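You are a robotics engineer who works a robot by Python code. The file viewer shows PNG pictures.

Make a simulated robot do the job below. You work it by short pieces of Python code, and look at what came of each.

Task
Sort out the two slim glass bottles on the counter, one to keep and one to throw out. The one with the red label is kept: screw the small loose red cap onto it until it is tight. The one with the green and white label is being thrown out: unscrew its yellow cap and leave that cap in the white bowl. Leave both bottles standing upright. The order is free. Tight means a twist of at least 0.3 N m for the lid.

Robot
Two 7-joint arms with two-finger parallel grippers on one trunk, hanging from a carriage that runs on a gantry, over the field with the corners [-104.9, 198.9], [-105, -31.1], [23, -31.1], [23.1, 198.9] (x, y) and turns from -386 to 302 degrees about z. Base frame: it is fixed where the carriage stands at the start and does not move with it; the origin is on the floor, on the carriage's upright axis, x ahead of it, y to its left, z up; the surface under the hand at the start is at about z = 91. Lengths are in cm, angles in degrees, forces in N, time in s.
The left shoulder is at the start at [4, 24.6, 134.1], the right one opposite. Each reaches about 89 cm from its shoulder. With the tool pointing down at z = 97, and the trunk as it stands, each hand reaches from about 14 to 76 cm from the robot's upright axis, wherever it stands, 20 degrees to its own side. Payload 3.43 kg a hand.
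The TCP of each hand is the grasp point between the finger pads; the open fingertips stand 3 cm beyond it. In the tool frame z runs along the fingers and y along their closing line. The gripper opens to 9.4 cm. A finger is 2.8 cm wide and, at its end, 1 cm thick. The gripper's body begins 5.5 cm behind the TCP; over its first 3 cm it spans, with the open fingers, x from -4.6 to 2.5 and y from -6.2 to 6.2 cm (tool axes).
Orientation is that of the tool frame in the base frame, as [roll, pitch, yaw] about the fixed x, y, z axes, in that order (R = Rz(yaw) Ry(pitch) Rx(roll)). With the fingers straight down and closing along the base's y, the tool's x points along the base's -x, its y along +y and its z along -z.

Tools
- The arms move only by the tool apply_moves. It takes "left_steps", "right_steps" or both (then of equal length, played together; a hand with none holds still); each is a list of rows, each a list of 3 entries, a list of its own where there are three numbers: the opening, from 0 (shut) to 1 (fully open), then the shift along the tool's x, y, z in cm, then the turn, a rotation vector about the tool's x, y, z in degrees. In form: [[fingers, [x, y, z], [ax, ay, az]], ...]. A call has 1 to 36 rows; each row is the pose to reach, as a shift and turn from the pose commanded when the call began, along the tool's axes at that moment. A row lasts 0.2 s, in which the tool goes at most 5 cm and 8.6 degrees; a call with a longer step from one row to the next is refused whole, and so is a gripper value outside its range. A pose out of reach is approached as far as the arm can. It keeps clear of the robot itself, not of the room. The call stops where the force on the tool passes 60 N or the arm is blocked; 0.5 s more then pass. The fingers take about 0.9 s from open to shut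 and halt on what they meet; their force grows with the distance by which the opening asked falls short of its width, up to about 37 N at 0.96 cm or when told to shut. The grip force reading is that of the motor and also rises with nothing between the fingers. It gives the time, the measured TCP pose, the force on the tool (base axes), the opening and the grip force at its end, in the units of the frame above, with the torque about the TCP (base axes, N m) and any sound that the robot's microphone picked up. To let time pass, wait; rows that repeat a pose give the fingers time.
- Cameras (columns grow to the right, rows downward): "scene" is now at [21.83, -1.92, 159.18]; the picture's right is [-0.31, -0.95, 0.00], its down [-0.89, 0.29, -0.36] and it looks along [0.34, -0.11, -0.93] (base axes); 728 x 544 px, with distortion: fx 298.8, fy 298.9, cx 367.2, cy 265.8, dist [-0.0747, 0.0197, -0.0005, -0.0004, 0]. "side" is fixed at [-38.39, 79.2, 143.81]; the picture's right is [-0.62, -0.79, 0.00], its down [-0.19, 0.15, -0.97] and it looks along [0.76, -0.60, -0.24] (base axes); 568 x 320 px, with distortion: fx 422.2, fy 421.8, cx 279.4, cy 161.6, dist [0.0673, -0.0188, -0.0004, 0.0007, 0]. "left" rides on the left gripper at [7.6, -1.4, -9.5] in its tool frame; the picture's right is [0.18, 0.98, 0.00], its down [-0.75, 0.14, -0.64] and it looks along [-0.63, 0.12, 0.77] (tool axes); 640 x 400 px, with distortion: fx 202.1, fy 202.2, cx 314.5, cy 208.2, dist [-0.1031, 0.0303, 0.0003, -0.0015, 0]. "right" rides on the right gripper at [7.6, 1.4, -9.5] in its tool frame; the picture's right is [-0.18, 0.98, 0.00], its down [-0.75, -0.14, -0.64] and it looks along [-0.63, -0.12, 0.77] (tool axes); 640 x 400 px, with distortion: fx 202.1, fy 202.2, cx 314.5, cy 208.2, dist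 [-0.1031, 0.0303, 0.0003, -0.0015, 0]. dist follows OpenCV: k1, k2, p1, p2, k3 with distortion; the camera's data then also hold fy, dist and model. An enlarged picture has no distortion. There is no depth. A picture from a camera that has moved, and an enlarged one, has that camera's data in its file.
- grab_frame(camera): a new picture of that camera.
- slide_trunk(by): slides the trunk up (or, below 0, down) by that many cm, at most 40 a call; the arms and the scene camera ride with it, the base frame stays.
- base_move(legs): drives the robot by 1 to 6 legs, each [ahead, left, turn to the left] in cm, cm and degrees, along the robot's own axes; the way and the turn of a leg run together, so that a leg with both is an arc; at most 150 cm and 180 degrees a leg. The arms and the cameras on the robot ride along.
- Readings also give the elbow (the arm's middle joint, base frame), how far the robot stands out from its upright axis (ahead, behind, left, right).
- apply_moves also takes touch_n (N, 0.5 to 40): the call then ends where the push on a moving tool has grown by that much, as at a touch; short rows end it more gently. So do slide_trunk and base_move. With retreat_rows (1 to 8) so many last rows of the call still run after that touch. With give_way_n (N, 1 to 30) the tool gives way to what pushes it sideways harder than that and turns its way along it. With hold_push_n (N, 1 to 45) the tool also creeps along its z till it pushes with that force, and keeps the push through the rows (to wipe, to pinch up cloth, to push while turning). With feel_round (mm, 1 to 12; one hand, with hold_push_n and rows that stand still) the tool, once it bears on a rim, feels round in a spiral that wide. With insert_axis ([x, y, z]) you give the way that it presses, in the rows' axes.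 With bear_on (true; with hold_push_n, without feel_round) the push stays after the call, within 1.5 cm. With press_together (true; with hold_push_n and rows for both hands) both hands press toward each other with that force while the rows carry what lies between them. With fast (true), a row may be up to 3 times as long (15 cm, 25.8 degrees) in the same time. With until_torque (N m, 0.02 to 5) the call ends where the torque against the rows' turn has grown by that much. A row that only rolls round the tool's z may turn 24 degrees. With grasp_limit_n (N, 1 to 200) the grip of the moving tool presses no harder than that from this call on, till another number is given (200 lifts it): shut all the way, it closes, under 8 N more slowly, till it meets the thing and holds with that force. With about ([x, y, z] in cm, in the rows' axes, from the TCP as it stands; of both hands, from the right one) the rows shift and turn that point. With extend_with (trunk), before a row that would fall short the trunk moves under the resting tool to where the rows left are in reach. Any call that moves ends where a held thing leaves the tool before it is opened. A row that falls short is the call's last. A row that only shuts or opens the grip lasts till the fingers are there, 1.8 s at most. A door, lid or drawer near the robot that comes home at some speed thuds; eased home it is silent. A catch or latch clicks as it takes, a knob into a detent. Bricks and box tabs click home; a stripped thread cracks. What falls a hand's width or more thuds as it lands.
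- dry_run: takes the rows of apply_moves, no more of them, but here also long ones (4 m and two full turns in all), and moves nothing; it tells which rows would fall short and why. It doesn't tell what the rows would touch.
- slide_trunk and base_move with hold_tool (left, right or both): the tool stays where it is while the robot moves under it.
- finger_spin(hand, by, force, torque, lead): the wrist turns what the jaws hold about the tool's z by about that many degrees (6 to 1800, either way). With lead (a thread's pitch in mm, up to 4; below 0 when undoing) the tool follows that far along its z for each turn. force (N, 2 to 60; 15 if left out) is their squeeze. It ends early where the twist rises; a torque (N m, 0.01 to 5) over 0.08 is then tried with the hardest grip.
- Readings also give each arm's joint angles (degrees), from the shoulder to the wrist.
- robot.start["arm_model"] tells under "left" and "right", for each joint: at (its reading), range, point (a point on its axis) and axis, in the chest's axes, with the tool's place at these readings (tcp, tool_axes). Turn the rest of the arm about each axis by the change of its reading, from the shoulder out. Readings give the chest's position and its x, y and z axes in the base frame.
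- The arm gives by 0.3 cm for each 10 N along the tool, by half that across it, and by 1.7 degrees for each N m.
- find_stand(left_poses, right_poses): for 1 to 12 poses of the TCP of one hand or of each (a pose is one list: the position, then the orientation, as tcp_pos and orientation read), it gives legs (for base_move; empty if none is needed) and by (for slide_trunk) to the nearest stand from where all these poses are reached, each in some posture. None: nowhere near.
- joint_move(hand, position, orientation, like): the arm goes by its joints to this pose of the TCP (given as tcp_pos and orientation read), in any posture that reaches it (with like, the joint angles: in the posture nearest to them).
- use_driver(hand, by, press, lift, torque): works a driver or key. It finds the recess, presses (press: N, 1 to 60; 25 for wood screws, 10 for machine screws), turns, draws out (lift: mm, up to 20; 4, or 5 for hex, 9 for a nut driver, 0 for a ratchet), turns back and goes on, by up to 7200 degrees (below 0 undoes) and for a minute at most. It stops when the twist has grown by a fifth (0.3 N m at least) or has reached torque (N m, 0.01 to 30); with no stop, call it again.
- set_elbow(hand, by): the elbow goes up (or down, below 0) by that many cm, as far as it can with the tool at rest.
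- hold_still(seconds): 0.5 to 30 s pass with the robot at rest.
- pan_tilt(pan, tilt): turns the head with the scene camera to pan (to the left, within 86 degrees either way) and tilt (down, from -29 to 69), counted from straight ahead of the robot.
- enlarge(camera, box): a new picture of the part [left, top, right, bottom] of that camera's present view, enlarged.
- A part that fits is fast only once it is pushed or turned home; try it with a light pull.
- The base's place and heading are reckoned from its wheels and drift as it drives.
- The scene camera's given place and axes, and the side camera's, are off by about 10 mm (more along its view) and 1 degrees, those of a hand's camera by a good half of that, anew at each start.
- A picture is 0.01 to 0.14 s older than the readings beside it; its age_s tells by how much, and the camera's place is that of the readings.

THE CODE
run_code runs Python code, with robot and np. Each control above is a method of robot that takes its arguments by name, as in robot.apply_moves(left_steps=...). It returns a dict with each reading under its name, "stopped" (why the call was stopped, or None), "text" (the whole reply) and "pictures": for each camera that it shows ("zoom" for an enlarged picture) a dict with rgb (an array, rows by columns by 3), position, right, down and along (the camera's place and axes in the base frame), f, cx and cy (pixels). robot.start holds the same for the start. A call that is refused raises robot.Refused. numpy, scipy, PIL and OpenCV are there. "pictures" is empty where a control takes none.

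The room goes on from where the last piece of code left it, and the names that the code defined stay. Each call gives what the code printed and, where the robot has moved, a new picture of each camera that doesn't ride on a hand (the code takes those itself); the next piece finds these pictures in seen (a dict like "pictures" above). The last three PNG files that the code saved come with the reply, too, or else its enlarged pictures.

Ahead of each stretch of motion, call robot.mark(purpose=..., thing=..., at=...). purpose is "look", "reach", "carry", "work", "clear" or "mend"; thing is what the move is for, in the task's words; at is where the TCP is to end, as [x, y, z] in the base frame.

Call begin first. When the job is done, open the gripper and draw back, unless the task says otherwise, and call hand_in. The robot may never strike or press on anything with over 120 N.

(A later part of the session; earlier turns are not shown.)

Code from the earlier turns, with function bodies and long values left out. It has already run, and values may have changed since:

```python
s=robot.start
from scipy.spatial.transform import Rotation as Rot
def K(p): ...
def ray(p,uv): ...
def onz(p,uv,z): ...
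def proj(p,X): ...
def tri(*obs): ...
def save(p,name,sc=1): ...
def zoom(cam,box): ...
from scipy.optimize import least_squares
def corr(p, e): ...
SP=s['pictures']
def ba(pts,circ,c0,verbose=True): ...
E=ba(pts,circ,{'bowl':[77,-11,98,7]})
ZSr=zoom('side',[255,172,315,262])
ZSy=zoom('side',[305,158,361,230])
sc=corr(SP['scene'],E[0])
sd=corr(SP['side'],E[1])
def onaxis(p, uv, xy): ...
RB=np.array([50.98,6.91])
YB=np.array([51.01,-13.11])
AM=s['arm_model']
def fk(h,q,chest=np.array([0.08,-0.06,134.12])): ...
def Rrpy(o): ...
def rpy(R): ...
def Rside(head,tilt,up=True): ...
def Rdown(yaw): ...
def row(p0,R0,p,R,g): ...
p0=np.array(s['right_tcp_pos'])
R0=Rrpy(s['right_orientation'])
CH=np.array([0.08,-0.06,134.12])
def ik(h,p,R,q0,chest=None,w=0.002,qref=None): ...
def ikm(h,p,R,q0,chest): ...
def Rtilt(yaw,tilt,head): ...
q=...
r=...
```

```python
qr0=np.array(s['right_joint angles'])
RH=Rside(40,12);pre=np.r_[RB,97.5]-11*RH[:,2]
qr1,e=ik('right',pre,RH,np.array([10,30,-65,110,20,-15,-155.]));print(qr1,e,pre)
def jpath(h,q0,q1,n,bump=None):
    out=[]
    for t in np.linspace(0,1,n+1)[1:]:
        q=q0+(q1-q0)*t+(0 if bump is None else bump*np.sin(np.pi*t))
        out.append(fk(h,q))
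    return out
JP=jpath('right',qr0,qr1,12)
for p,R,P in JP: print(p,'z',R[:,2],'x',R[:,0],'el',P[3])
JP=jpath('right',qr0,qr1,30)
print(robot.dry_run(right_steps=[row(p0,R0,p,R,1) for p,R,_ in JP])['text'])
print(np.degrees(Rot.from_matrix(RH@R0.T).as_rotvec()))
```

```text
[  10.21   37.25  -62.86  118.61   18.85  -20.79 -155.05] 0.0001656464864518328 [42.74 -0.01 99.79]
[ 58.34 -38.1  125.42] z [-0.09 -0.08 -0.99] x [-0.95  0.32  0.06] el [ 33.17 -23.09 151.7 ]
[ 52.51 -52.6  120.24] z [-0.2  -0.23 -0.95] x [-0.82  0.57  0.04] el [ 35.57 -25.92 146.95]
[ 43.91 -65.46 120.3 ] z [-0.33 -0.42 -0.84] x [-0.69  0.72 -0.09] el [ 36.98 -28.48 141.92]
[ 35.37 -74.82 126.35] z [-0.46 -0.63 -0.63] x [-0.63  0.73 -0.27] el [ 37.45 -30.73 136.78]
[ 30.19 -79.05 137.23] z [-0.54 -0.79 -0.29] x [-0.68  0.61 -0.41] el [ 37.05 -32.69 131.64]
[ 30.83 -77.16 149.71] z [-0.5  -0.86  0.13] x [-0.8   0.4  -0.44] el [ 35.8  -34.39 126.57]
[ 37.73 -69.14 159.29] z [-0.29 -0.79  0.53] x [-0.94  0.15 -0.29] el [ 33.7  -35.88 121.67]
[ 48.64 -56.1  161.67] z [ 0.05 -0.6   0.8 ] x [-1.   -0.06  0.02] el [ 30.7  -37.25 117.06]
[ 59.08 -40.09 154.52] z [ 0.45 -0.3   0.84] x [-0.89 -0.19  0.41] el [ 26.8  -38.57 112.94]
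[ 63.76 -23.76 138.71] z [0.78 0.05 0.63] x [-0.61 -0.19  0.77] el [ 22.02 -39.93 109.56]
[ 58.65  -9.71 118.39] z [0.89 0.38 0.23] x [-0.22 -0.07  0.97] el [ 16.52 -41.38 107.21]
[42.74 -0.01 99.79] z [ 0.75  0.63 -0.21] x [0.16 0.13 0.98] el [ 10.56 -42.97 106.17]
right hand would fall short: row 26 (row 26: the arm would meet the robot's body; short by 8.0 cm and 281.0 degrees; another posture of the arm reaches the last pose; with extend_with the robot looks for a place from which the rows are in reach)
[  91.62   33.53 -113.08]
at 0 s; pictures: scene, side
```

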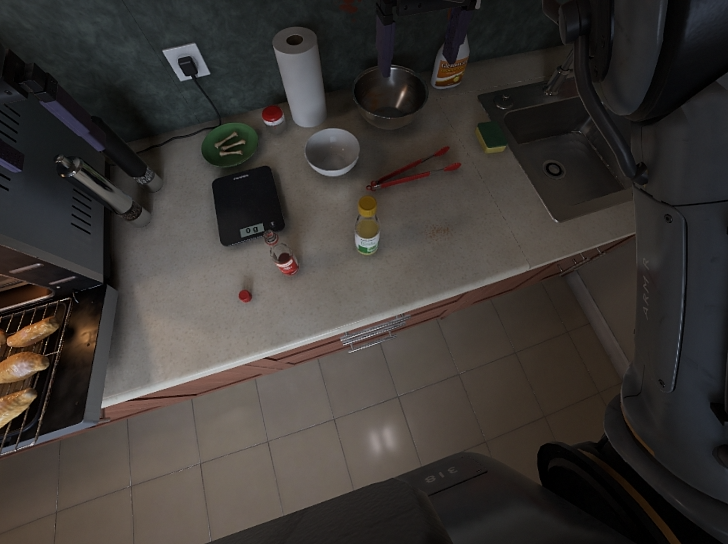

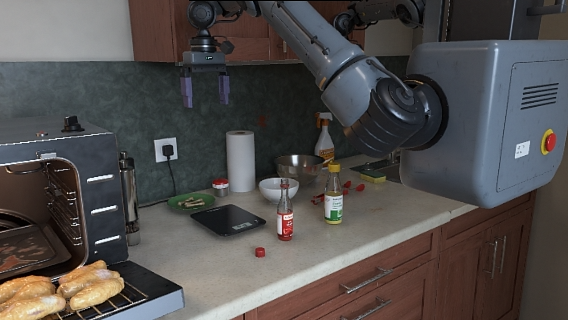

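```python
import time
def bez(P,t):
    P=[np.array(p,float) for p in P]
    while len(P)>1: P=[a+(b-a)*t for a,b in zip(P[:-1],P[1:])]
    return P[0]
def Rhtr(head,tilt,roll): return Rside(head,tilt,False)@Rot.from_euler('z',roll,degrees=True).as_matrix()
t0=time.time()
for nm,b in (('red',RB),('yel',YB)):
  for head in (15,40):
    for roll,tilt in ((0,28),(180,12),(-180,12)):
      Rf=Rhtr(head,tilt,roll);g=np.r_[b,97.5];pr=g-11*Rf[:,2]
      for via in ([45,-22,118],[60,-50,112]):
        rows=[row(p0,R0,bez([p0,via,pr],t),Rhtr(head*t,90+(tilt-90)*t,roll*t),1) for t in np.linspace(0,1,29)[1:]]+[row(p0,R0,g,Rf,1)]
        print(nm,head,roll,via,robot.dry_run(right_steps=rows)['text'][:210])
print(time.time()-t0)
```

```text
red 15 0 [45, -22, 118] right hand would fall short: row 2, 3, 4, 5, 6, 7, 8, 9, 10, 11, 12, 13, 14, 15, 16, 17, 18, 19, 20, 21, 22, 23, 24, 25, 26, 27, 28, 29 (row 2: the arm would meet the robot's body; short by 0.8 cm and 1.0 degre
red 15 0 [60, -50, 112] right hand would fall short: row 11, 12, 13, 14, 15, 16, 17, 18, 19, 20, 21, 22, 23, 24, 25, 26, 27, 28, 29 (row 11: the arm would meet the robot's body; short by 1.4 cm and 2.0 degrees; another posture of the 
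red 15 180 [45, -22, 118] right hand would fall short: row 2, 3, 4, 5, 6, 7, 8, 9, 10, 11, 12, 13, 14, 15, 16, 17, 18, 19, 20, 21, 22, 23, 24, 25, 26, 27, 28, 29 (row 2: the arm would meet the robot's body; short by 1.0 cm and 4.0 degre
red 15 180 [60, -50, 112] right hand would fall short: row 15, 16, 17, 18, 19, 20, 21, 22, 23, 24, 25, 26, 27, 28, 29 (row 15: the arm would meet the robot's body; short by 1.3 cm and 5.0 degrees; another posture of the arm reaches the 
red 15 -180 [45, -22, 118] right hand would fall short: row 2, 3, 4, 5, 6, 7, 8, 9, 10, 11, 12, 13, 14, 15, 16, 17, 18, 19, 20, 21, 22, 23, 24, 25, 26, 27, 28, 29 (row 2: the arm would meet the robot's body; short by 1.2 cm and 6.0 degre
red 15 -180 [60, -50, 112] right hand would fall short: row 4, 5, 6, 7, 8, 9, 10, 11, 12, 13, 14, 15, 16, 17, 18, 19, 20, 21, 22, 23, 24, 25, 26, 27, 28, 29 (row 4: the arm would meet the robot's body; short by 1.4 cm and 6.0 degrees; an
red 40 0 [45, -22, 118] right hand would fall short: row 2, 3, 4, 5, 6, 7, 8, 9, 10, 11, 12, 13, 14, 15, 16, 17, 18, 19, 20, 21, 22, 23, 24, 25, 26, 27, 28, 29 (row 2: the arm would meet the robot's body; short by 0.8 cm and 1.0 degre
red 40 0 [60, -50, 112] right hand would fall short: row 9, 10, 11, 12, 13, 14, 15, 16, 17, 18, 19, 20, 21, 22, 23, 24, 25, 26, 27, 28, 29 (row 9: the arm would meet the robot's body; short by 0.4 cm and 1.0 degrees; another posture o
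red 40 180 [45, -22, 118] right hand would fall short: row 2, 3, 4, 5, 6, 7, 8, 9, 10, 11, 12, 13, 14, 15, 16, 17, 18, 19, 20, 21, 22, 23, 24, 25, 26, 27, 28, 29 (row 2: the arm would meet the robot's body; short by 1.0 cm and 4.0 degre
red 40 180 [60, -50, 112] right hand would fall short: row 22, 23, 24, 25, 26, 27, 28, 29 (row 22: joint 3, 5 at its end (1 is at the shoulder); short by 1.4 cm and 3.0 degrees; another posture of the arm reaches the last pose; with ext
red 40 -180 [45, -22, 118] right hand would fall short: row 2, 3, 4, 5, 6, 7, 8, 9, 10, 11, 12, 13, 14, 15, 16, 17, 18, 19, 20, 21, 22, 23, 24, 25, 26, 27, 28, 29 (row 2: the arm would meet the robot's body; short by 1.0 cm and 5.0 degre
red 40 -180 [60, -50, 112] right hand would fall short: row 4, 5, 6, 7, 8, 9, 10, 11, 12, 13, 14, 15, 16, 17, 18, 19, 20, 21, 22, 23, 24, 25, 26, 27, 28, 29 (row 4: the arm would meet the robot's body; short by 0.9 cm and 4.0 degrees; an
yel 15 0 [45, -22, 118] right hand would fall short: row 2, 3, 4, 5, 6, 7, 8, 9, 10, 11, 12, 13, 14, 15, 16, 17, 18, 19, 20, 21, 22, 23, 24, 25, 26, 27, 28, 29 (row 2: the arm would meet the robot's body; short by 0.8 cm and 1.0 degre
yel 15 0 [60, -50, 112] right hand would fall short: row 11, 12, 13, 14, 15, 16, 17, 18, 19, 20, 21, 22, 23, 24, 25, 26, 27, 28, 29 (row 11: the arm would meet the robot's body; short by 0.4 cm and 1.0 degrees; another posture of the 
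yel 15 180 [45, -22, 118] right hand would fall short: row 2, 3, 4, 5, 6, 7, 8, 9, 10, 11, 12, 13, 14, 15, 16, 17, 18, 19, 20, 21, 22, 23, 24, 25, 26, 27, 28, 29 (row 2: the arm would meet the robot's body; short by 1.0 cm and 4.0 degre
yel 15 180 [60, -50, 112] right hand would fall short: row 23, 24, 25, 26, 27, 28, 29 (row 23: joint 3, 5 at its end (1 is at the shoulder); short by 2.1 cm and 7.0 degrees; another posture of the arm reaches the last pose; with extend_
yel 15 -180 [45, -22, 118] right hand would fall short: row 2, 3, 4, 5, 6, 7, 8, 9, 10, 11, 12, 13, 14, 15, 16, 17, 18, 19, 20, 21, 22, 23, 24, 25, 26, 27, 28, 29 (row 2: the arm would meet the robot's body; short by 1.2 cm and 6.0 degre
yel 15 -180 [60, -50, 112] right hand would fall short: row 4, 5, 6, 7, 8, 9, 10, 11, 12, 13, 14, 15, 16, 17, 18, 19, 20, 21, 22, 23, 24, 25, 26, 27, 28, 29 (row 4: the arm would meet the robot's body; short by 0.7 cm and 3.0 degrees; an
yel 40 0 [45, -22, 118] right hand would fall short: row 2, 3, 4, 5, 6, 7, 8, 9, 10, 11, 12, 13, 14, 15, 16, 17, 18, 19, 20, 21, 22, 23, 24, 25, 26, 27, 28, 29 (row 2: the arm would meet the robot's body; short by 0.8 cm and 1.0 degre
yel 40 0 [60, -50, 112] right hand would fall short: row 10, 11, 12, 13, 14, 15, 16, 17, 18, 19, 20, 21, 22, 23, 24, 25, 26, 27, 28, 29 (row 10: joint 2, 7 at its end (1 is at the shoulder); short by 0.5 cm and 1.0 degrees; another po
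yel 40 180 [45, -22, 118] right hand would fall short: row 2, 3, 4, 5, 6, 7, 8, 9, 10, 11, 12, 13, 14, 15, 16, 17, 18, 19, 20, 21, 22, 23, 24, 25, 26, 27, 28, 29 (row 2: the arm would meet the robot's body; short by 1.0 cm and 4.0 degre
yel 40 180 [60, -50, 112] right hand would fall short: row 23, 24, 25, 26, 27, 28, 29 (row 23: joint 3, 5 at its end (1 is at the shoulder); short by 1.8 cm and 6.0 degrees; another posture of the arm reaches the last pose; with extend_
yel 40 -180 [45, -22, 118] right hand would fall short: row 2, 3, 4, 5, 6, 7, 8, 9, 10, 11, 12, 13, 14, 15, 16, 17, 18, 19, 20, 21, 22, 23, 24, 25, 26, 27, 28, 29 (row 2: the arm would meet the robot's body; short by 1.0 cm and 5.0 degre
yel 40 -180 [60, -50, 112] right hand would fall short: row 4, 5, 6, 7, 8, 9, 10, 11, 12, 13, 14, 15, 16, 17, 18, 19, 20, 21, 22, 23, 24, 25, 26, 27, 28, 29 (row 4: the arm would meet the robot's body; short by 0.7 cm and 3.0 degrees; an
19.48337149620056
at 0 s; pictures: scene, side
```

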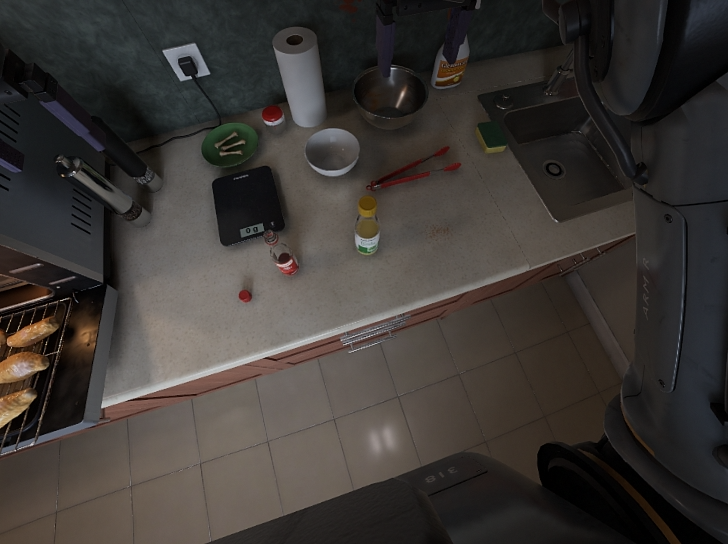

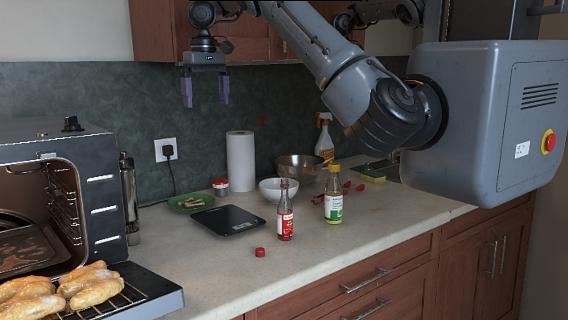

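```python
print('right wall',onz(sc,(570,282),0),onz(sc,(622,372),0))
rr=corr(SP['right'],E[3])
print('tap base',onz(sc,(550,92),92),'spout',tri((sc,(548,12)),(rr,(0,292))))
ZC=zoom('side',[110,0,450,190])
print({k:v for k,v in ZC.items() if k!='rgb'})
ll=corr(SP['left'],E[2])
print('wall',onz(sc,(130,142),91),onz(sc,(480,61),91),onz(ll,(450/1.5,357/1.5),91))
for x in (70,72,74,76):
    o,v=ray(sd,(176,64));print(o+v*(x-o[0])/v[0],end=' ');o,v=ray(sd,(300,58));print(o+v*(x-o[0])/v[0])
def fkb(h,Q,chest):
    m=AM[h];n=len(Q);R=np.tile(np.eye(3),(n,1,1));t=np.zeros((n,3));P=[]
    for i in range(7):
        a=np.array(m['axis'][i]);a=a/np.linalg.norm(a);p=np.array(m['point'][i])
        P.append(R@p+t+chest)
        Ri=Rot.from_rotvec(np.radians(Q[:,i]-m['at'][i])[:,None]*a).as_matrix()
        t=np.einsum('nij,nj->ni',R,p-Ri@p)+t;R=R@Ri
    return R@np.array(m['tcp'])+t+chest,R@np.array(m['tool_axes']).T,np.stack(P,1)
def optpath(q0,q1,N=30,wq=.08,wr=.25):
    T=np.linspace(0,1,N+1);B=np.stack([np.sin(np.pi*k*T) for k in range(1,6)],1);rg=np.array(AM['right']['range'])
    def Qf(x): return q0+(q1-q0)*T[:,None]+B@x.reshape(5,7)
    def f(x):
        Q=Qf(x);p,R,P=fkb('right',Q,CH)
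        dr=np.degrees(Rot.from_matrix(R[:-1].transpose(0,2,1)@R[1:]).as_rotvec())
        pen=[np.maximum(0,Q-rg[:,1]+.3).ravel(),np.maximum(0,rg[:,0]+2-Q).ravel(),np.maximum(0,-11-Q[:,1]),np.maximum(0,p[:,0]-68),
             np.maximum(0,np.minimum(15-np.linalg.norm(p[:,:2]-YB,axis=1),122-p[:,2]))*2,np.maximum(0,np.minimum(p[:,0]-46,112-p[:,2]))]
        return np.r_[np.diff(p,axis=0).ravel(),wr*dr.ravel(),wq*np.diff(Q,axis=0).ravel(),np.concatenate(pen)]
    o=least_squares(f,np.zeros(35),max_nfev=80);return Qf(o.x),o.cost
Q,c=optpath(qr0,qr1);p,R,P=fkb('right',Q,CH);print(c)
for i in range(0,31,2): print(Q[i].round(0),p[i].round(0),R[i][:,2],P[i,3].round(0))
print(robot.dry_run(right_steps=[row(p0,R0,a,b,1) for a,b in zip(p[1:],R[1:])])['text'])
```

```text
right wall [  30.93 -132.22    0.  ] [ -22.73 -132.76    0.  ]
tap base [ 85.14 -89.99  92.  ] spout (array([ 59.44, -43.65, 136.82]), [1.24, 1.24])
{'position': array([-38.39,  79.2 , 143.81]), 'right': array([-0.62, -0.79,  0.  ]), 'down': array([-0.19,  0.15, -0.97]), 'along': array([ 0.76, -0.6 , -0.24]), 'f': 712.7, 'cx': 283.2, 'cy': 269.7, 'age_s': 0.048}
wall [108.57  45.98  91.  ] [107.28 -74.95  91.  ] [108.91  30.77  91.  ]
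[ 70.    28.49 141.62] [ 70.   -15.51 142.46]
[ 72.    27.55 141.56] [ 72.   -17.27 142.42]
[ 74.    26.61 141.5 ] [ 74.   -19.02 142.38]
[ 76.    25.66 141.45] [ 76.   -20.78 142.33]
241.74777522766811
[ 135.  -11.  144.   58.   84.   58. -118.] [ 60. -24. 134.] [-0.  0. -1.] [ 30. -20. 156.]
[ 125.  -11.  144.   42.   84.   76. -111.] [ 63. -26. 132.] [-0.04 -0.36 -0.93] [ 33. -20. 151.]
[ 115.  -11.  141.   27.   84.   92. -105.] [ 65. -28. 131.] [-0.03 -0.67 -0.74] [ 36. -20. 146.]
[ 104.  -11.  133.   15.   84.  105. -102.] [ 67. -30. 130.] [ 0.   -0.89 -0.45] [ 37. -20. 140.]
[ 94. -11. 116.   7.  84. 113. -98.] [ 67. -31. 129.] [ 0.04 -1.   -0.05] [ 38. -21. 135.]
[ 84. -11.  91.   3.  83. 115. -94.] [ 67. -31. 127.] [ 0.12 -0.91  0.39] [ 38. -21. 130.]
[ 74. -12.  60.   6.  82. 110. -91.] [ 67. -30. 125.] [ 0.2  -0.66  0.73] [ 37. -20. 126.]
[ 63. -12.  28.  15.  79.  99. -91.] [ 67. -29. 125.] [ 0.23 -0.35  0.91] [ 35. -19. 121.]
[  50.  -10.   -1.   29.   75.   85. -100.] [ 66. -24. 124.] [ 0.23 -0.15  0.96] [ 32. -19. 115.]
[  37.   -5.  -22.   49.   69.   68. -115.] [ 63. -19. 123.] [ 0.27 -0.11  0.96] [ 27. -21. 109.]
[  26.    3.  -37.   72.   60.   49. -133.] [ 60. -14. 122.] [ 0.42 -0.1   0.9 ] [ 21. -24. 105.]
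[  19.   12.  -46.   94.   51.   31. -148.] [ 56. -10. 123.] [0.6  0.02 0.8 ] [ 17. -29. 103.]
[  17.   21.  -52.  112.   41.   14. -158.] [ 52.  -5. 124.] [0.71 0.25 0.66] [ 15. -34. 103.]
[  15.   28.  -57.  121.   32.   -0. -160.] [ 48.  -1. 120.] [0.76 0.48 0.44] [ 14. -38. 105.]
[  13.   34.  -60.  122.   25.  -12. -159.] [ 45.   1. 112.] [0.78 0.61 0.14] [ 12. -41. 106.]
[  10.   37.  -63.  119.   19.  -21. -155.] [ 43.  -0. 100.] [ 0.75  0.63 -0.21] [ 11. -43. 106.]
right hand would fall short: row 24 (row 24: the arm would meet the robot's body; short by 2.9 cm and 311.0 degrees; another posture of the arm reaches the last pose; with extend_with the robot looks for a place from which the rows are in reach)
at 0 s; pictures: scene, side, 044_zoom.png
```

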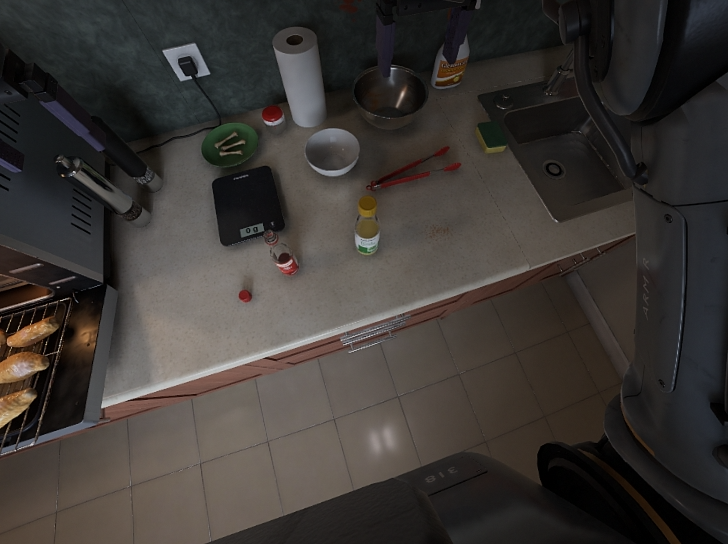

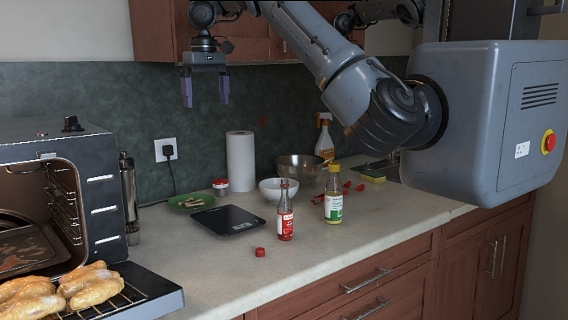

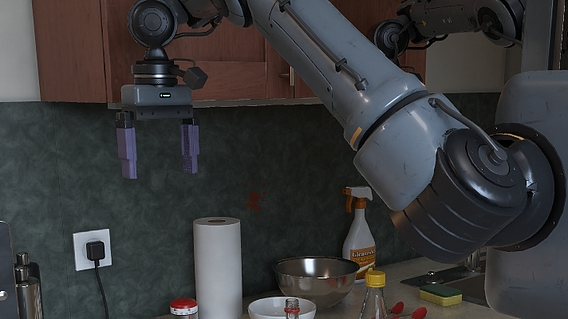

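```python
def mkrows(p0,R0,poses):
    rows=[];prev=np.zeros(3)
    for p,R,g in poses:
        r=row(p0,R0,p,R,g);v=np.array(r[2]);a=np.linalg.norm(v)
        if a>1e-6:
            c=[v*(a+360*k)/a for k in (-1,0,1)];v=min(c,key=lambda w:np.linalg.norm(w-prev))
        prev=v;r[2]=[float(x) for x in v];rows.append(r)
    return rows
def steps(rows):
    P=np.array([[0,0,0]]+[r[1] for r in rows]);V=np.array([[0,0,0]]+[r[2] for r in rows]);R=Rot.from_rotvec(V,degrees=True)
    dp=np.linalg.norm(np.diff(P,axis=0),axis=1);dr=np.degrees((R[:-1].inv()*R[1:]).magnitude());dv=np.linalg.norm(np.diff(V,axis=0),axis=1)
    return 'n %d len %.0f max %.1f rot %.0f max %.1f dv %.0f max %.1f'%(len(rows),dp.sum(),dp.max(),dr.sum(),dr.max(),dv.sum(),dv.max())
def optpath(q0,q1,N=30,wq=.08,wr=.25,j4min=20,xmax=68):
    T=np.linspace(0,1,N+1);B=np.stack([np.sin(np.pi*k*T) for k in range(1,6)],1);rg=np.array(AM['right']['range'])
    def Qf(x): return q0+(q1-q0)*T[:,None]+B@x.reshape(5,7)
    def f(x):
        Q=Qf(x);p,R,P=fkb('right',Q,CH)
        dr=np.degrees(Rot.from_matrix(R[:-1].transpose(0,2,1)@R[1:]).as_rotvec())
        pen=[np.maximum(0,Q-rg[:,1]+.3).ravel(),np.maximum(0,rg[:,0]+2-Q).ravel(),np.maximum(0,-11-Q[:,1]),np.maximum(0,j4min-Q[:,3]),np.maximum(0,p[:,0]-xmax),
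             np.maximum(0,np.minimum(16-np.linalg.norm(p[:,:2]-YB,axis=1),124-p[:,2]))*2,np.maximum(0,np.minimum(p[:,0]-46,112-p[:,2]))]
        return np.r_[np.diff(p,axis=0).ravel(),wr*dr.ravel(),wq*np.diff(Q,axis=0).ravel(),np.concatenate(pen)]
    o=least_squares(f,np.zeros(35),max_nfev=120);return Qf(o.x),o.cost
cands={}
for wq,wr in ((.08,.6),(.08,1.2),(.15,1.)):
    Q,c=optpath(qr0,qr1,wq=wq,wr=wr);p,R,P=fkb('right',Q,CH);print(wq,wr,c);cands[(wq,wr)]=Q
    for i in range(0,31,3): print(Q[i].round(0),p[i].round(0),R[i][:,2],R[i][:,0],P[i,3].round(0))
    rows=mkrows(p0,R0,[(a,b,1) for a,b in zip(p[1:],R[1:])]);print(steps(rows))
    print(robot.dry_run(right_steps=rows)['text'])
```

```text
0.08 0.6 518.2918951317356
[ 135.  -11.  144.   58.   84.   58. -118.] [ 60. -24. 134.] [-0.  0. -1.] [-1. -0.  0.] [ 30. -20. 156.]
[ 124.  -11.  123.   49.   83.   46. -139.] [ 64. -32. 132.] [ 0.09 -0.16 -0.98] [-0.97 -0.25 -0.05] [ 33. -21. 152.]
[ 109.  -11.   89.   45.   84.   17. -156.] [ 68. -41. 129.] [ 0.24 -0.32 -0.92] [-0.87 -0.49 -0.05] [ 36. -21. 145.]
[  86.  -12.   48.   55.   84.  -21. -166.] [ 69. -45. 126.] [ 0.4  -0.44 -0.8 ] [-0.73 -0.68  0.  ] [ 38. -20. 134.]
[  60.  -10.   14.   81.   84.  -49. -170.] [ 68. -41. 125.] [ 0.64 -0.48 -0.6 ] [-0.53 -0.84  0.11] [ 34. -19. 120.]
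[  38.   -6.   -8.  107.   80.  -57. -170.] [ 63. -33. 124.] [ 0.82 -0.41 -0.4 ] [-0.31 -0.91  0.28] [ 27. -21. 109.]
[  25.   -1.  -20.  122.   69.  -57. -169.] [ 59. -26. 125.] [ 0.93 -0.26 -0.24] [-0.12 -0.86  0.5 ] [ 21. -23. 105.]
[  17.    2.  -27.  132.   52.  -60. -169.] [ 55. -18. 126.] [ 0.99 -0.01 -0.16] [ 0.1  -0.71  0.7 ] [ 16. -25. 102.]
[   9.    6.  -32.  142.   34.  -60. -168.] [ 49. -10. 127.] [ 0.97  0.24 -0.09] [ 0.2  -0.48  0.86] [ 12. -27. 101.]
[   6.   18.  -43.  140.   22.  -47. -163.] [ 45.  -2. 122.] [ 0.89  0.46 -0.06] [ 0.17 -0.21  0.96] [ 10. -33. 102.]
[  10.   37.  -63.  119.   19.  -21. -155.] [ 43.  -0. 100.] [ 0.75  0.63 -0.21] [0.16 0.13 0.98] [ 11. -43. 106.]
n 30 len 101 max 9.1 rot 212 max 8.2 dv 215 max 9.3
every row is in reach
0.08 1.2 1329.9697632228117
[ 135.  -11.  144.   58.   84.   58. -118.] [ 60. -24. 134.] [-0.  0. -1.] [-1. -0.  0.] [ 30. -20. 156.]
[ 124.  -11.  120.   50.   84.   44. -141.] [ 64. -34. 132.] [ 0.1  -0.18 -0.98] [-0.96 -0.26 -0.06] [ 33. -21. 152.]
[ 107.  -12.   85.   46.   84.   14. -159.] [ 68. -42. 129.] [ 0.25 -0.34 -0.91] [-0.86 -0.52 -0.04] [ 36. -21. 144.]
[  84.  -12.   44.   57.   84.  -25. -168.] [ 69. -45. 126.] [ 0.43 -0.44 -0.79] [-0.7  -0.72  0.02] [ 38. -20. 133.]
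[  58.   -9.   11.   81.   83.  -52. -170.] [ 69. -41. 124.] [ 0.65 -0.46 -0.61] [-0.48 -0.86  0.14] [ 34. -20. 119.]
[  37.   -6.   -7.  105.   76.  -59. -170.] [ 64. -33. 123.] [ 0.82 -0.38 -0.43] [-0.25 -0.91  0.32] [ 27. -21. 109.]
[  24.   -5.  -14.  120.   60.  -58. -170.] [ 60. -26. 124.] [ 0.93 -0.23 -0.28] [-0.06 -0.85  0.52] [ 20. -21. 105.]
[  14.   -5.  -17.  132.   40.  -62. -170.] [ 56. -19. 126.] [ 0.98  0.01 -0.18] [ 0.14 -0.69  0.71] [ 15. -21. 102.]
[   7.    1.  -25.  143.   24.  -65. -168.] [ 49. -12. 127.] [ 0.96  0.24 -0.13] [ 0.23 -0.45  0.86] [ 11. -24. 101.]
[   5.   16.  -40.  140.   18.  -51. -162.] [ 45.  -2. 121.] [ 0.88  0.46 -0.1 ] [ 0.21 -0.18  0.96] [ 10. -32. 101.]
[  10.   37.  -63.  119.   19.  -21. -155.] [ 43.  -0. 100.] [ 0.75  0.63 -0.21] [0.16 0.13 0.98] [ 11. -43. 106.]
n 30 len 102 max 8.9 rot 211 max 7.8 dv 212 max 8.0
every row is in reach
0.15 1.0 1047.0308668092853
[ 135.  -11.  144.   58.   84.   58. -118.] [ 60. -24. 134.] [-0.  0. -1.] [-1. -0.  0.] [ 30. -20. 156.]
[ 123.  -11.  119.   50.   84.   43. -141.] [ 64. -34. 132.] [ 0.11 -0.18 -0.98] [-0.97 -0.25 -0.06] [ 33. -21. 151.]
[ 108.  -12.   85.   46.   84.   14. -158.] [ 68. -42. 129.] [ 0.25 -0.34 -0.91] [-0.87 -0.5  -0.05] [ 36. -21. 145.]
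[  86.  -12.   46.   56.   84.  -23. -167.] [ 69. -46. 127.] [ 0.42 -0.45 -0.79] [-0.72 -0.69  0.01] [ 38. -20. 134.]
[  60.  -11.   14.   80.   83.  -48. -170.] [ 69. -41. 126.] [ 0.63 -0.48 -0.6 ] [-0.52 -0.84  0.13] [ 35. -19. 120.]
[  40.   -8.   -6.  103.   78.  -56. -170.] [ 65. -32. 124.] [ 0.81 -0.41 -0.42] [-0.3  -0.9   0.31] [ 28. -20. 110.]
[  27.   -4.  -17.  118.   66.  -56. -170.] [ 61. -26. 125.] [ 0.93 -0.27 -0.26] [-0.1  -0.85  0.51] [ 22. -21. 105.]
[  18.   -1.  -23.  130.   48.  -60. -169.] [ 57. -18. 127.] [ 0.99 -0.02 -0.16] [ 0.1 -0.7  0.7] [ 17. -23. 103.]
[  10.    4.  -30.  141.   31.  -62. -167.] [ 50. -11. 127.] [ 0.97  0.24 -0.09] [ 0.2  -0.47  0.86] [ 13. -26. 101.]
[   7.   17.  -43.  139.   22.  -49. -162.] [ 46.  -2. 121.] [ 0.89  0.45 -0.07] [ 0.18 -0.2   0.96] [ 10. -33. 102.]
[  10.   37.  -63.  119.   19.  -21. -155.] [ 43.  -0. 100.] [ 0.75  0.63 -0.21] [0.16 0.13 0.98] [ 11. -43. 106.]
n 30 len 101 max 8.9 rot 212 max 7.8 dv 213 max 8.7
every row is in reach
at 0 s; pictures: scene, side
```

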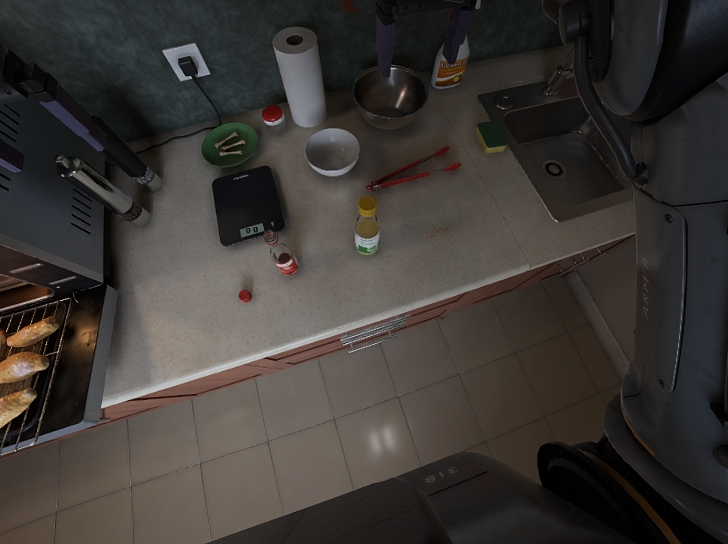

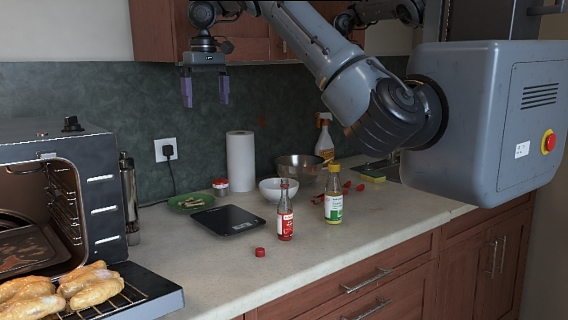

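```python
def handpts(h,gap=9.4):
    P=[[x,y*(gap/2+d),z] for x in(-1.4,1.4) for y in(-1,1) for d,z in((0,3),(1,3),(0,0),(2,0),(2.2,-3))]
    P+=[[x,y,z] for x in(-4.6,-1,2.5) for y in(-6.2,-3,0,3,6.2) for z in(-5.5,-8.5,-11)]
    cy=-1.4 if h=='left' else 1.4
    P+=[[7.6+a,cy+b,-10.5+c] for a in(-1.5,3) for b in(-2,2) for c in(-2.2,2.2)]
    P+=[[4.5*np.cos(a),4.5*np.sin(a),z] for a in np.arange(0,6.28,.785) for z in(-14,-19,-23)]
    return np.array(P)
def cyl(W,c,r,ztop):
    a=np.linalg.norm(W[...,:2]-c,axis=-1)-r;b=W[...,2]-ztop
    return np.where((a>0)&(b>0),np.hypot(a,b),np.maximum(a,b))
def optpath2(q0,q1,N=30,wq=.06,wr=.7):
    T=np.linspace(0,1,N+1);B=np.stack([np.sin(np.pi*k*T) for k in range(1,6)],1);rg=np.array(AM['right']['range']);HP=handpts('right')
    def Qf(x): return q0+(q1-q0)*T[:,None]+B@x.reshape(5,7)
    def f(x):
        Q=Qf(x);p,R,P=fkb('right',Q,CH);W=np.einsum('nij,kj->nki',R,HP)+p[:,None]
        dr=np.degrees(Rot.from_matrix(R[:-1].transpose(0,2,1)@R[1:]).as_rotvec())
        pen=[np.maximum(0,Q-rg[:,1]+.3).ravel(),np.maximum(0,rg[:,0]+1-Q).ravel(),np.maximum(0,-12-Q[:,1]),np.maximum(0,30-Q[:,3]),np.maximum(0,Q[:,3]-135),np.maximum(0,p[:,0]-67),
             2*np.maximum(0,5.5-cyl(W,YB,2.9,110.7).min(1)),2*np.maximum(0,5-cyl(W,RB,2.3,109.5).min(1)),np.maximum(0,np.minimum(p[:,0]-46,112-p[:,2]))]
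        return np.r_[np.diff(p,axis=0).ravel(),2*np.diff(p,2,axis=0).ravel(),wr*dr.ravel(),wq*np.diff(Q,axis=0).ravel(),np.concatenate(pen)]
    x0=np.linalg.lstsq(B,cands[(.08,.6)]-(q0+(q1-q0)*T[:,None]),rcond=None)[0].ravel()
    o=least_squares(f,x0,max_nfev=150);return Qf(o.x),o.cost
pre=np.r_[RB,97.5]-12*RH[:,2]+[0,0,1.0]
qr1,e=ik('right',pre,RH,qr1)
Q,c=optpath2(qr0,qr1);p,R,P=fkb('right',Q,CH)
for i in range(0,31,3): print(Q[i].round(0),p[i].round(0),R[i][:,2],P[i,3].round(0))
from scipy.spatial.transform import Slerp
from scipy.interpolate import CubicSpline
def ease(n,a=.2):
    t=(np.arange(n)+.5)/n;v=np.minimum(1,np.minimum(t,1-t)/a);v=np.sin(v*np.pi/2);return np.clip(np.cumsum(v)/v.sum(),0,1)
T=np.linspace(0,1,31);p[0]=p0;R[0]=R0;p[-1]=pre;R[-1]=RH
cs=CubicSpline(T,p);sl=Slerp(T,Rot.from_matrix(R));n=34
RP=[(cs(t),sl(t).as_matrix(),1-.15*t) for t in ease(n,.12)]
pl0=np.array(s['left_tcp_pos']);Rl0=Rrpy(s['left_orientation'])
CAP=np.array([47.08,18.96]);YAW=-15
LP=[(bez([pl0,[50,21,122],[*CAP,108],[*CAP,100]],t),Rdown(YAW*t),1-.45*t) for t in ease(n,.3)]
rrows=mkrows(p0,R0,RP);lrows=mkrows(pl0,Rl0,LP);print(steps(rrows),steps(lrows))
def clear(h,poses):
    W=np.array([handpts(h,g*9.4)@R.T+p for p,R,g in poses])
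    return dict(yel=cyl(W,YB,2.9,110.7).min().round(1),red=cyl(W,RB,2.3,109.5).min().round(1),z=(W[...,2].min()-91).round(1),cab=np.maximum(72-W[...,0],140-W[...,2]).min().round(1))
def mutual(LP,RP):
    from scipy.spatial.distance import cdist
    return min(cdist(handpts('left',a[2]*9.4)@a[1].T+a[0],handpts('right',b[2]*9.4)@b[1].T+b[0]).min() for a,b in zip(LP,RP))
print(clear('right',RP),clear('left',LP),mutual(LP,RP))
print(robot.dry_run(left_steps=lrows,right_steps=rrows)['text'])
ex=mkrows(p0,R0,RP+[(np.r_[RB,97.5],RH,1)]);print(robot.dry_run(right_steps=ex)['text'])
```

```text
[ 135.  -11.  144.   58.   84.   58. -118.] [ 60. -24. 134.] [-0.  0. -1.] [ 30. -20. 156.]
[ 123.  -11.  119.   51.   83.   41. -143.] [ 64. -34. 131.] [ 0.12 -0.14 -0.98] [ 33. -21. 151.]
[ 105.  -13.   84.   51.   84.    9. -162.] [ 67. -42. 127.] [ 0.26 -0.29 -0.92] [ 37. -20. 143.]
[  80.  -13.   44.   63.   84.  -30. -170.] [ 69. -45. 124.] [ 0.46 -0.4  -0.8 ] [ 37. -19. 131.]
[  53.   -9.   11.   87.   84.  -55. -171.] [ 67. -40. 123.] [ 0.67 -0.42 -0.61] [ 33. -20. 117.]
[  34.   -3.  -12.  111.   83.  -62. -170.] [ 62. -31. 122.] [ 0.84 -0.34 -0.43] [ 25. -22. 108.]
[  23.    3.  -31.  126.   80.  -58. -171.] [ 56. -21. 123.] [ 0.95 -0.18 -0.27] [ 20. -25. 104.]
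[  19.    9.  -47.  133.   70.  -53. -169.] [ 51. -11. 123.] [ 0.99  0.05 -0.15] [ 17. -28. 103.]
[  15.   19.  -57.  135.   53.  -47. -162.] [ 47.  -4. 119.] [ 0.95  0.29 -0.1 ] [ 14. -33. 103.]
[  11.   30.  -62.  131.   35.  -37. -156.] [ 44.   0. 112.] [ 0.86  0.49 -0.12] [ 12. -39. 104.]
[  10.   39.  -63.  122.   19.  -22. -155.] [ 42.  -1. 101.] [ 0.75  0.63 -0.21] [ 10. -44. 107.]
n 34 len 94 max 3.7 rot 212 max 7.5 dv 212 max 7.5 n 34 len 38 max 1.7 rot 15 max 0.6 dv 15 max 0.6
{'yel': np.float64(5.3), 'red': np.float64(5.3), 'z': np.float64(6.6), 'cab': np.float64(1.0)} {'yel': np.float64(22.0), 'red': np.float64(2.7), 'z': np.float64(6.0), 'cab': np.float64(9.1)} 7.305320608704282
every row is in reach
every row is in reach
at 0 s; pictures: scene, side
```

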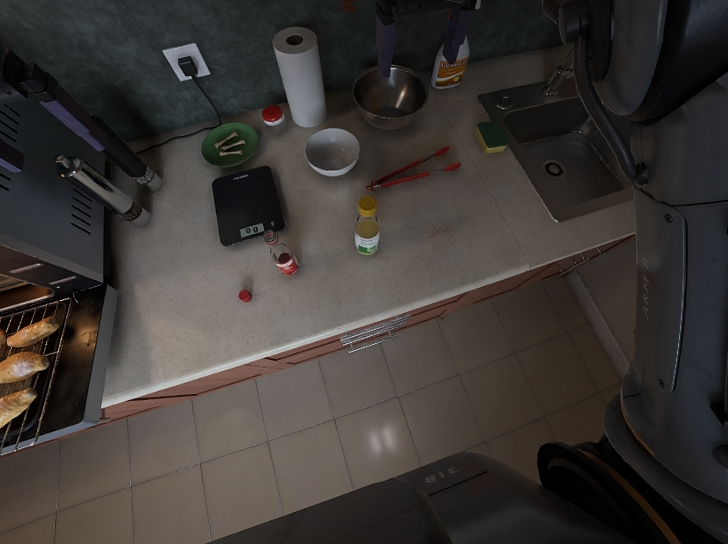

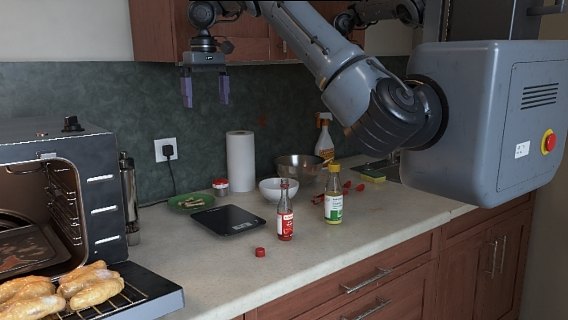

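```python
q=corr(ZC,E[1])
o,v=ray(q,(40,102));A=o+v*(108.5-o[0])/v[0];print('back corner',A)
for uv in ((105,103),(110,109)):
    o,v=ray(q,uv);B_=o+v*(A[1]-o[1])/v[1];print('front',B_)
for uv in ((300,104),(392,91),(292,85)):
    o,v=ray(q,uv);print(uv,o+v*(B_[0]-o[0])/v[0])
W=np.array([handpts('right',g*9.4)@R.T+p for p,R,g in RP])
for i in range(0,22,2):
    w=W[i][W[i][:,2]>138]
    if len(w): print(i,w[w[:,0].argmax()],W[i][:,0].max().round(1))
a=zoom('side',[120,20,240,88]);b=zoom('side',[260,10,420,100])
```

```text
back corner [108.5   25.5  141.72]
front [ 78.15  25.5  141.91]
front [ 76.37  25.5  140.94]
(300, 104) [ 76.37 -16.28 140.72]
(392, 91) [ 76.37 -43.42 142.9 ]
(292, 85) [ 76.37 -14.21 144.49]
0 [ 64.74 -30.34 139.28] 64.7
2 [ 67.14 -34.18 138.52] 67.1
4 [ 69.56 -38.34 140.14] 70.0
6 [ 71.28 -41.49 138.06] 71.9
8 [ 71.04 -42.   138.13] 72.9
10 [ 63.56 -36.66 140.76] 74.0
12 [ 58.9  -35.65 138.96] 73.7
14 [ 50.94 -28.22 138.44] 71.1
at 0 s; pictures: 054_zoom.png, 055_zoom.png
```

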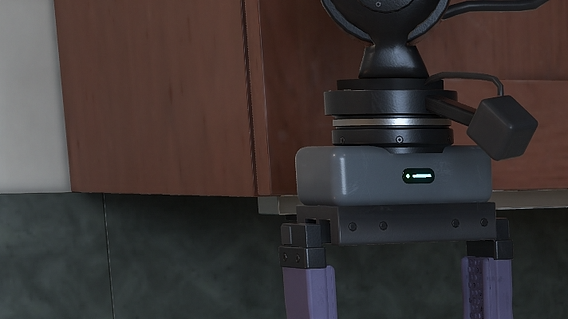

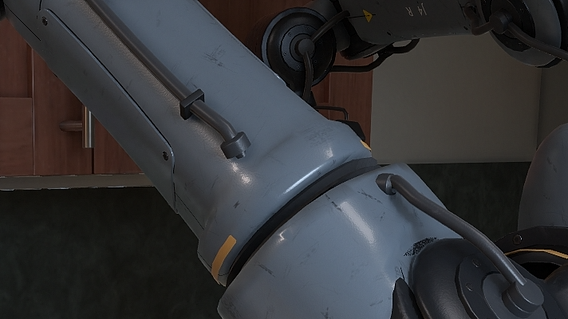

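```python
YAW=-10
LP=[(bez([pl0,[50,22,122],[CAP[0],CAP[1]+.5,108],[*CAP,100]],t),Rdown(YAW*t),1-.45*t) for t in ease(n,.3)]
CMD={'left':[pl0,Rl0,1.],'right':[p0,R0,1.]}
def show(r):
    print('stopped',r['stopped'],'t',r.get('time_s'))
    for h in('left','right'):
        print(h,*[f"{k}={r.get(h+'_'+k)}" for k in('tcp_pos','orientation','contact_force','ft_torque','finger_gap','grip_force','joint angles')])
    print({k:v for k,v in r.items() if not k.startswith(('left_','right_')) and k not in('text','pictures','stopped','time_s','chest axes','stands out','head pan, tilt','trunk travel left (down, up)')})
def go(L=None,Rr=None,dry=False,**kw):
    global last
    a={}
    if L: a['left_steps']=mkrows(*CMD['left'][:2],L)
    if Rr: a['right_steps']=mkrows(*CMD['right'][:2],Rr)
    if dry:
        print([steps(v) for v in a.values()]);print(robot.dry_run(**a)['text']);return
    last=robot.apply_moves(**a,**kw)
    if L: CMD['left']=list(L[-1])
    if Rr: CMD['right']=list(Rr[-1])
    show(last);return last
print(clear('left',LP))
robot.mark(purpose='reach',thing='small loose red cap (left hand) and bottle with the red label (right hand)',at=[float(CAP[0]),float(CAP[1]),94.4])
r=go(LP,RP)
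print(r['pictures'].keys())
L1=robot.grab_frame(camera='left')['pictures']['left'];R1=robot.grab_frame(camera='right')['pictures']['right'];st1=r
save(L1,'l.png',1.5);save(R1,'r.png',1.5)
```

```text
{'yel': np.float64(22.3), 'red': np.float64(2.9), 'z': np.float64(6.0), 'cab': np.float64(9.1)}
stopped None t 7.5
left tcp_pos=[47.22, 18.86, 100.06] orientation=[-179.8, -0.3, 170.0] contact_force=[0.1, 0.8, -0.7] ft_torque=[0.03, -0.02, 0.02] finger_gap=5.09 grip_force=0.1 joint angles=[104.4, 32.3, -123.9, 103.8, -61.9, 6.1, 149.4]
right tcp_pos=[41.91, -0.71, 100.88] orientation=[-178.4, -77.9, 38.5] contact_force=[0.6, -0.1, 0.2] ft_torque=[-0.03, 0.01, 0.03] finger_gap=8.2 grip_force=0.1 joint angles=[10.9, 39.8, -63.9, 121.8, 19.7, -22.2, -153.9]
{"left joints allow a turn about the tool's z of": [330.0, -20.0], "right joints allow a turn about the tool's z of": [350.0, -20.0], 'robot x, y, heading': [-0.14, 0.29, 0.1], 'chest position': [-0.05, -0.03, 133.96]}
dict_keys([])
at 7 s; pictures: scene, side, l.png, r.png
```

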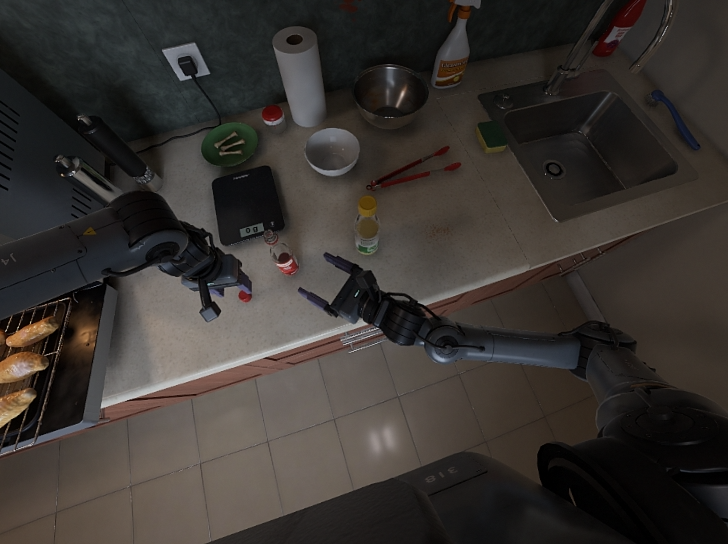

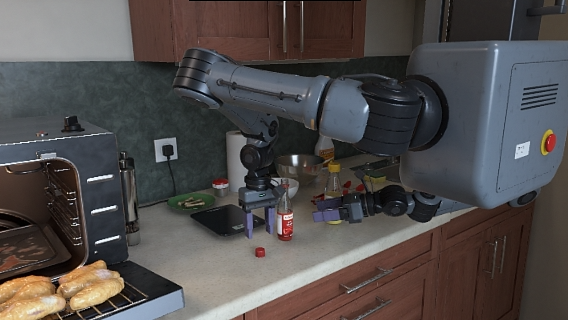

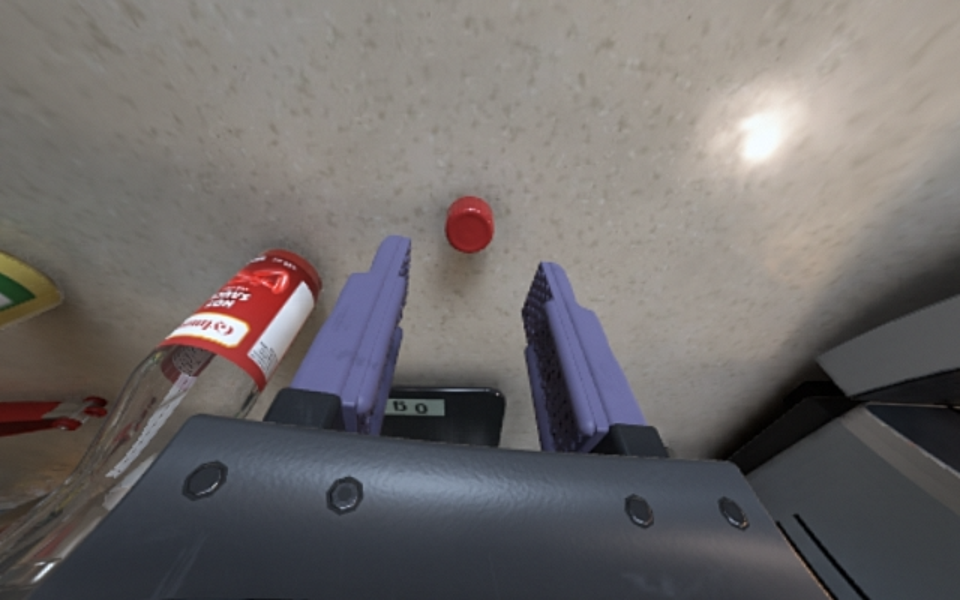

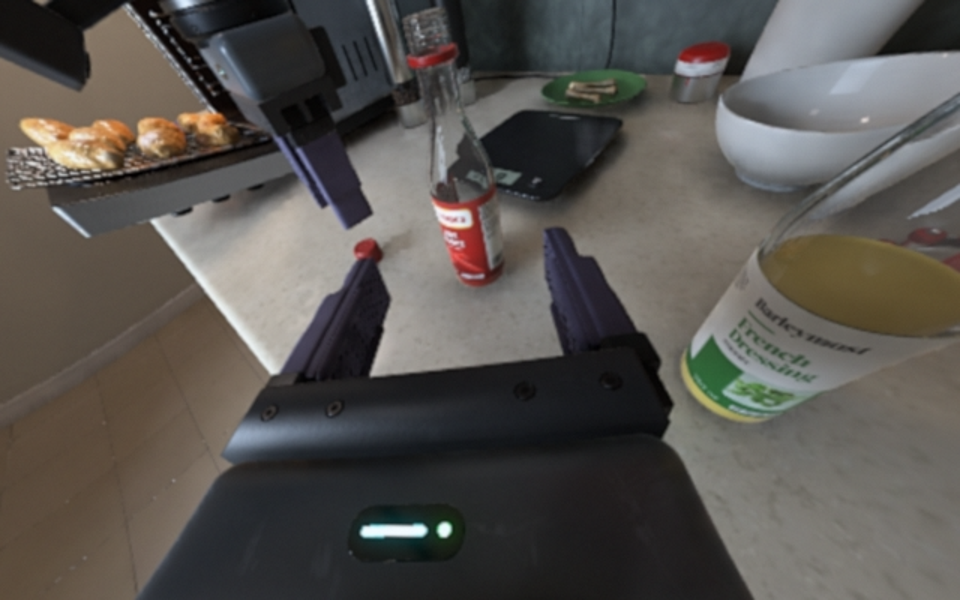

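```python
A1=zoom('left',[235,115,395,215])
A2=zoom('side',[225,170,345,265])
A3=zoom('scene',[215,215,365,327])
def tool(st,h): return np.array(st[h+'_tcp_pos']),Rrpy(st[h+'_orientation']),st[h+'_finger_gap']
def tips(st,h):
    p,R,g=tool(st,h)
    return {(sx,sy,o):p+R@np.array([sx*1.4,sy*(g/2+o),3]) for sx in(1,-1) for sy in(-1,1) for o in(0,1)}
for k,v in tips(st1,'left').items(): print(k,v,proj(A1,v)[0],proj(corr(A2,E[1]),v)[0],proj(corr(A3,E[0]),v)[0])
for k,v in tips(st1,'right').items(): print(k,v,proj(corr(A2,E[1]),v)[0],proj(corr(A3,E[0]),v)[0])
```

```text
(1, -1, 0) [45.38 16.59 97.08] [172.79 171.54] [234.59 219.83] [168.73 380.63]
(1, -1, 1) [45.21 15.6  97.08] [113.72 161.38] [245.7  217.16] [190.59 377.49]
(1, 1, 0) [46.27 21.6  97.06] [457.68 220.56] [176.63 233.79] [ 56.91 396.68]
(1, 1, 1) [46.44 22.59 97.06] [510.74 229.69] [164.95 236.6 ] [ 34.82 399.85]
(-1, -1, 0) [48.14 16.1  97.06] [163.01 303.38] [218.73 207.44] [168.3  323.57]
(-1, -1, 1) [47.97 15.12 97.07] [110.86 295.47] [229.67 204.87] [189.83 320.53]
(-1, 1, 0) [49.02 21.12 97.04] [416.11 341.74] [161.66 220.85] [ 58.16 339.14]
(-1, 1, 1) [49.2  22.1  97.04] [463.55 348.94] [150.17 223.55] [ 36.41 342.21]
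(1, -1, 0) [ 41.74   4.5  101.64] [377.78 142.76] [422.77 343.5 ]
(1, -1, 1) [ 41.1    5.27 101.65] [376.29 147.16] [409.12 362.43]
(1, 1, 0) [ 47.02  -1.77 101.6 ] [389.16 109.21] [529.69 195.18]
(1, 1, 1) [ 47.66  -2.54 101.59] [390.45 105.41] [542.15 177.9 ]
(-1, -1, 0) [41.28  4.14 98.91] [384.56 174.43] [445.45 368.04]
(-1, -1, 1) [40.64  4.9  98.91] [383.13 179.07] [432.44 386.37]
(-1, 1, 0) [46.56 -2.14 98.86] [395.46 139.06] [547.57 224.23]
(-1, 1, 1) [47.21 -2.9  98.85] [396.7  135.04] [559.49 207.45]
at 7 s; pictures: 060_zoom.png, 061_zoom.png, 062_zoom.png
```

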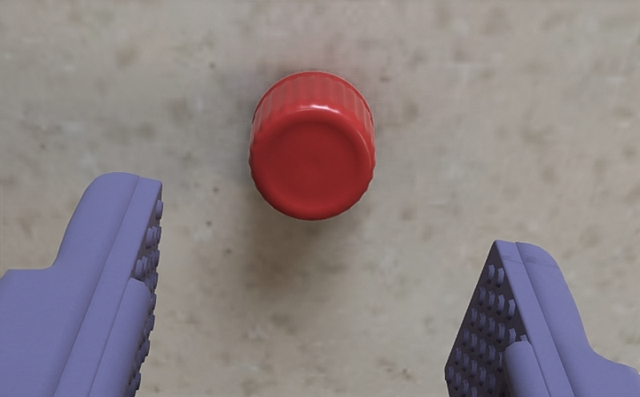

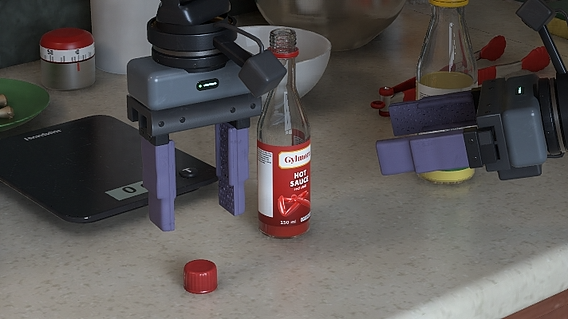

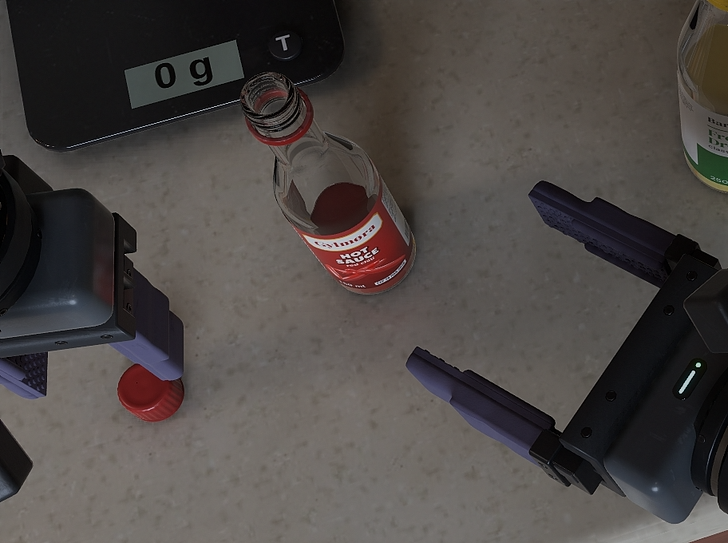

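```python
B1=zoom('right',[215,95,415,220])
B2=zoom('right',[225,0,405,112])
B3=zoom('left',[100,155,310,286])
```

```text
at 7 s; pictures: 063_zoom.png, 064_zoom.png, 065_zoom.png
```

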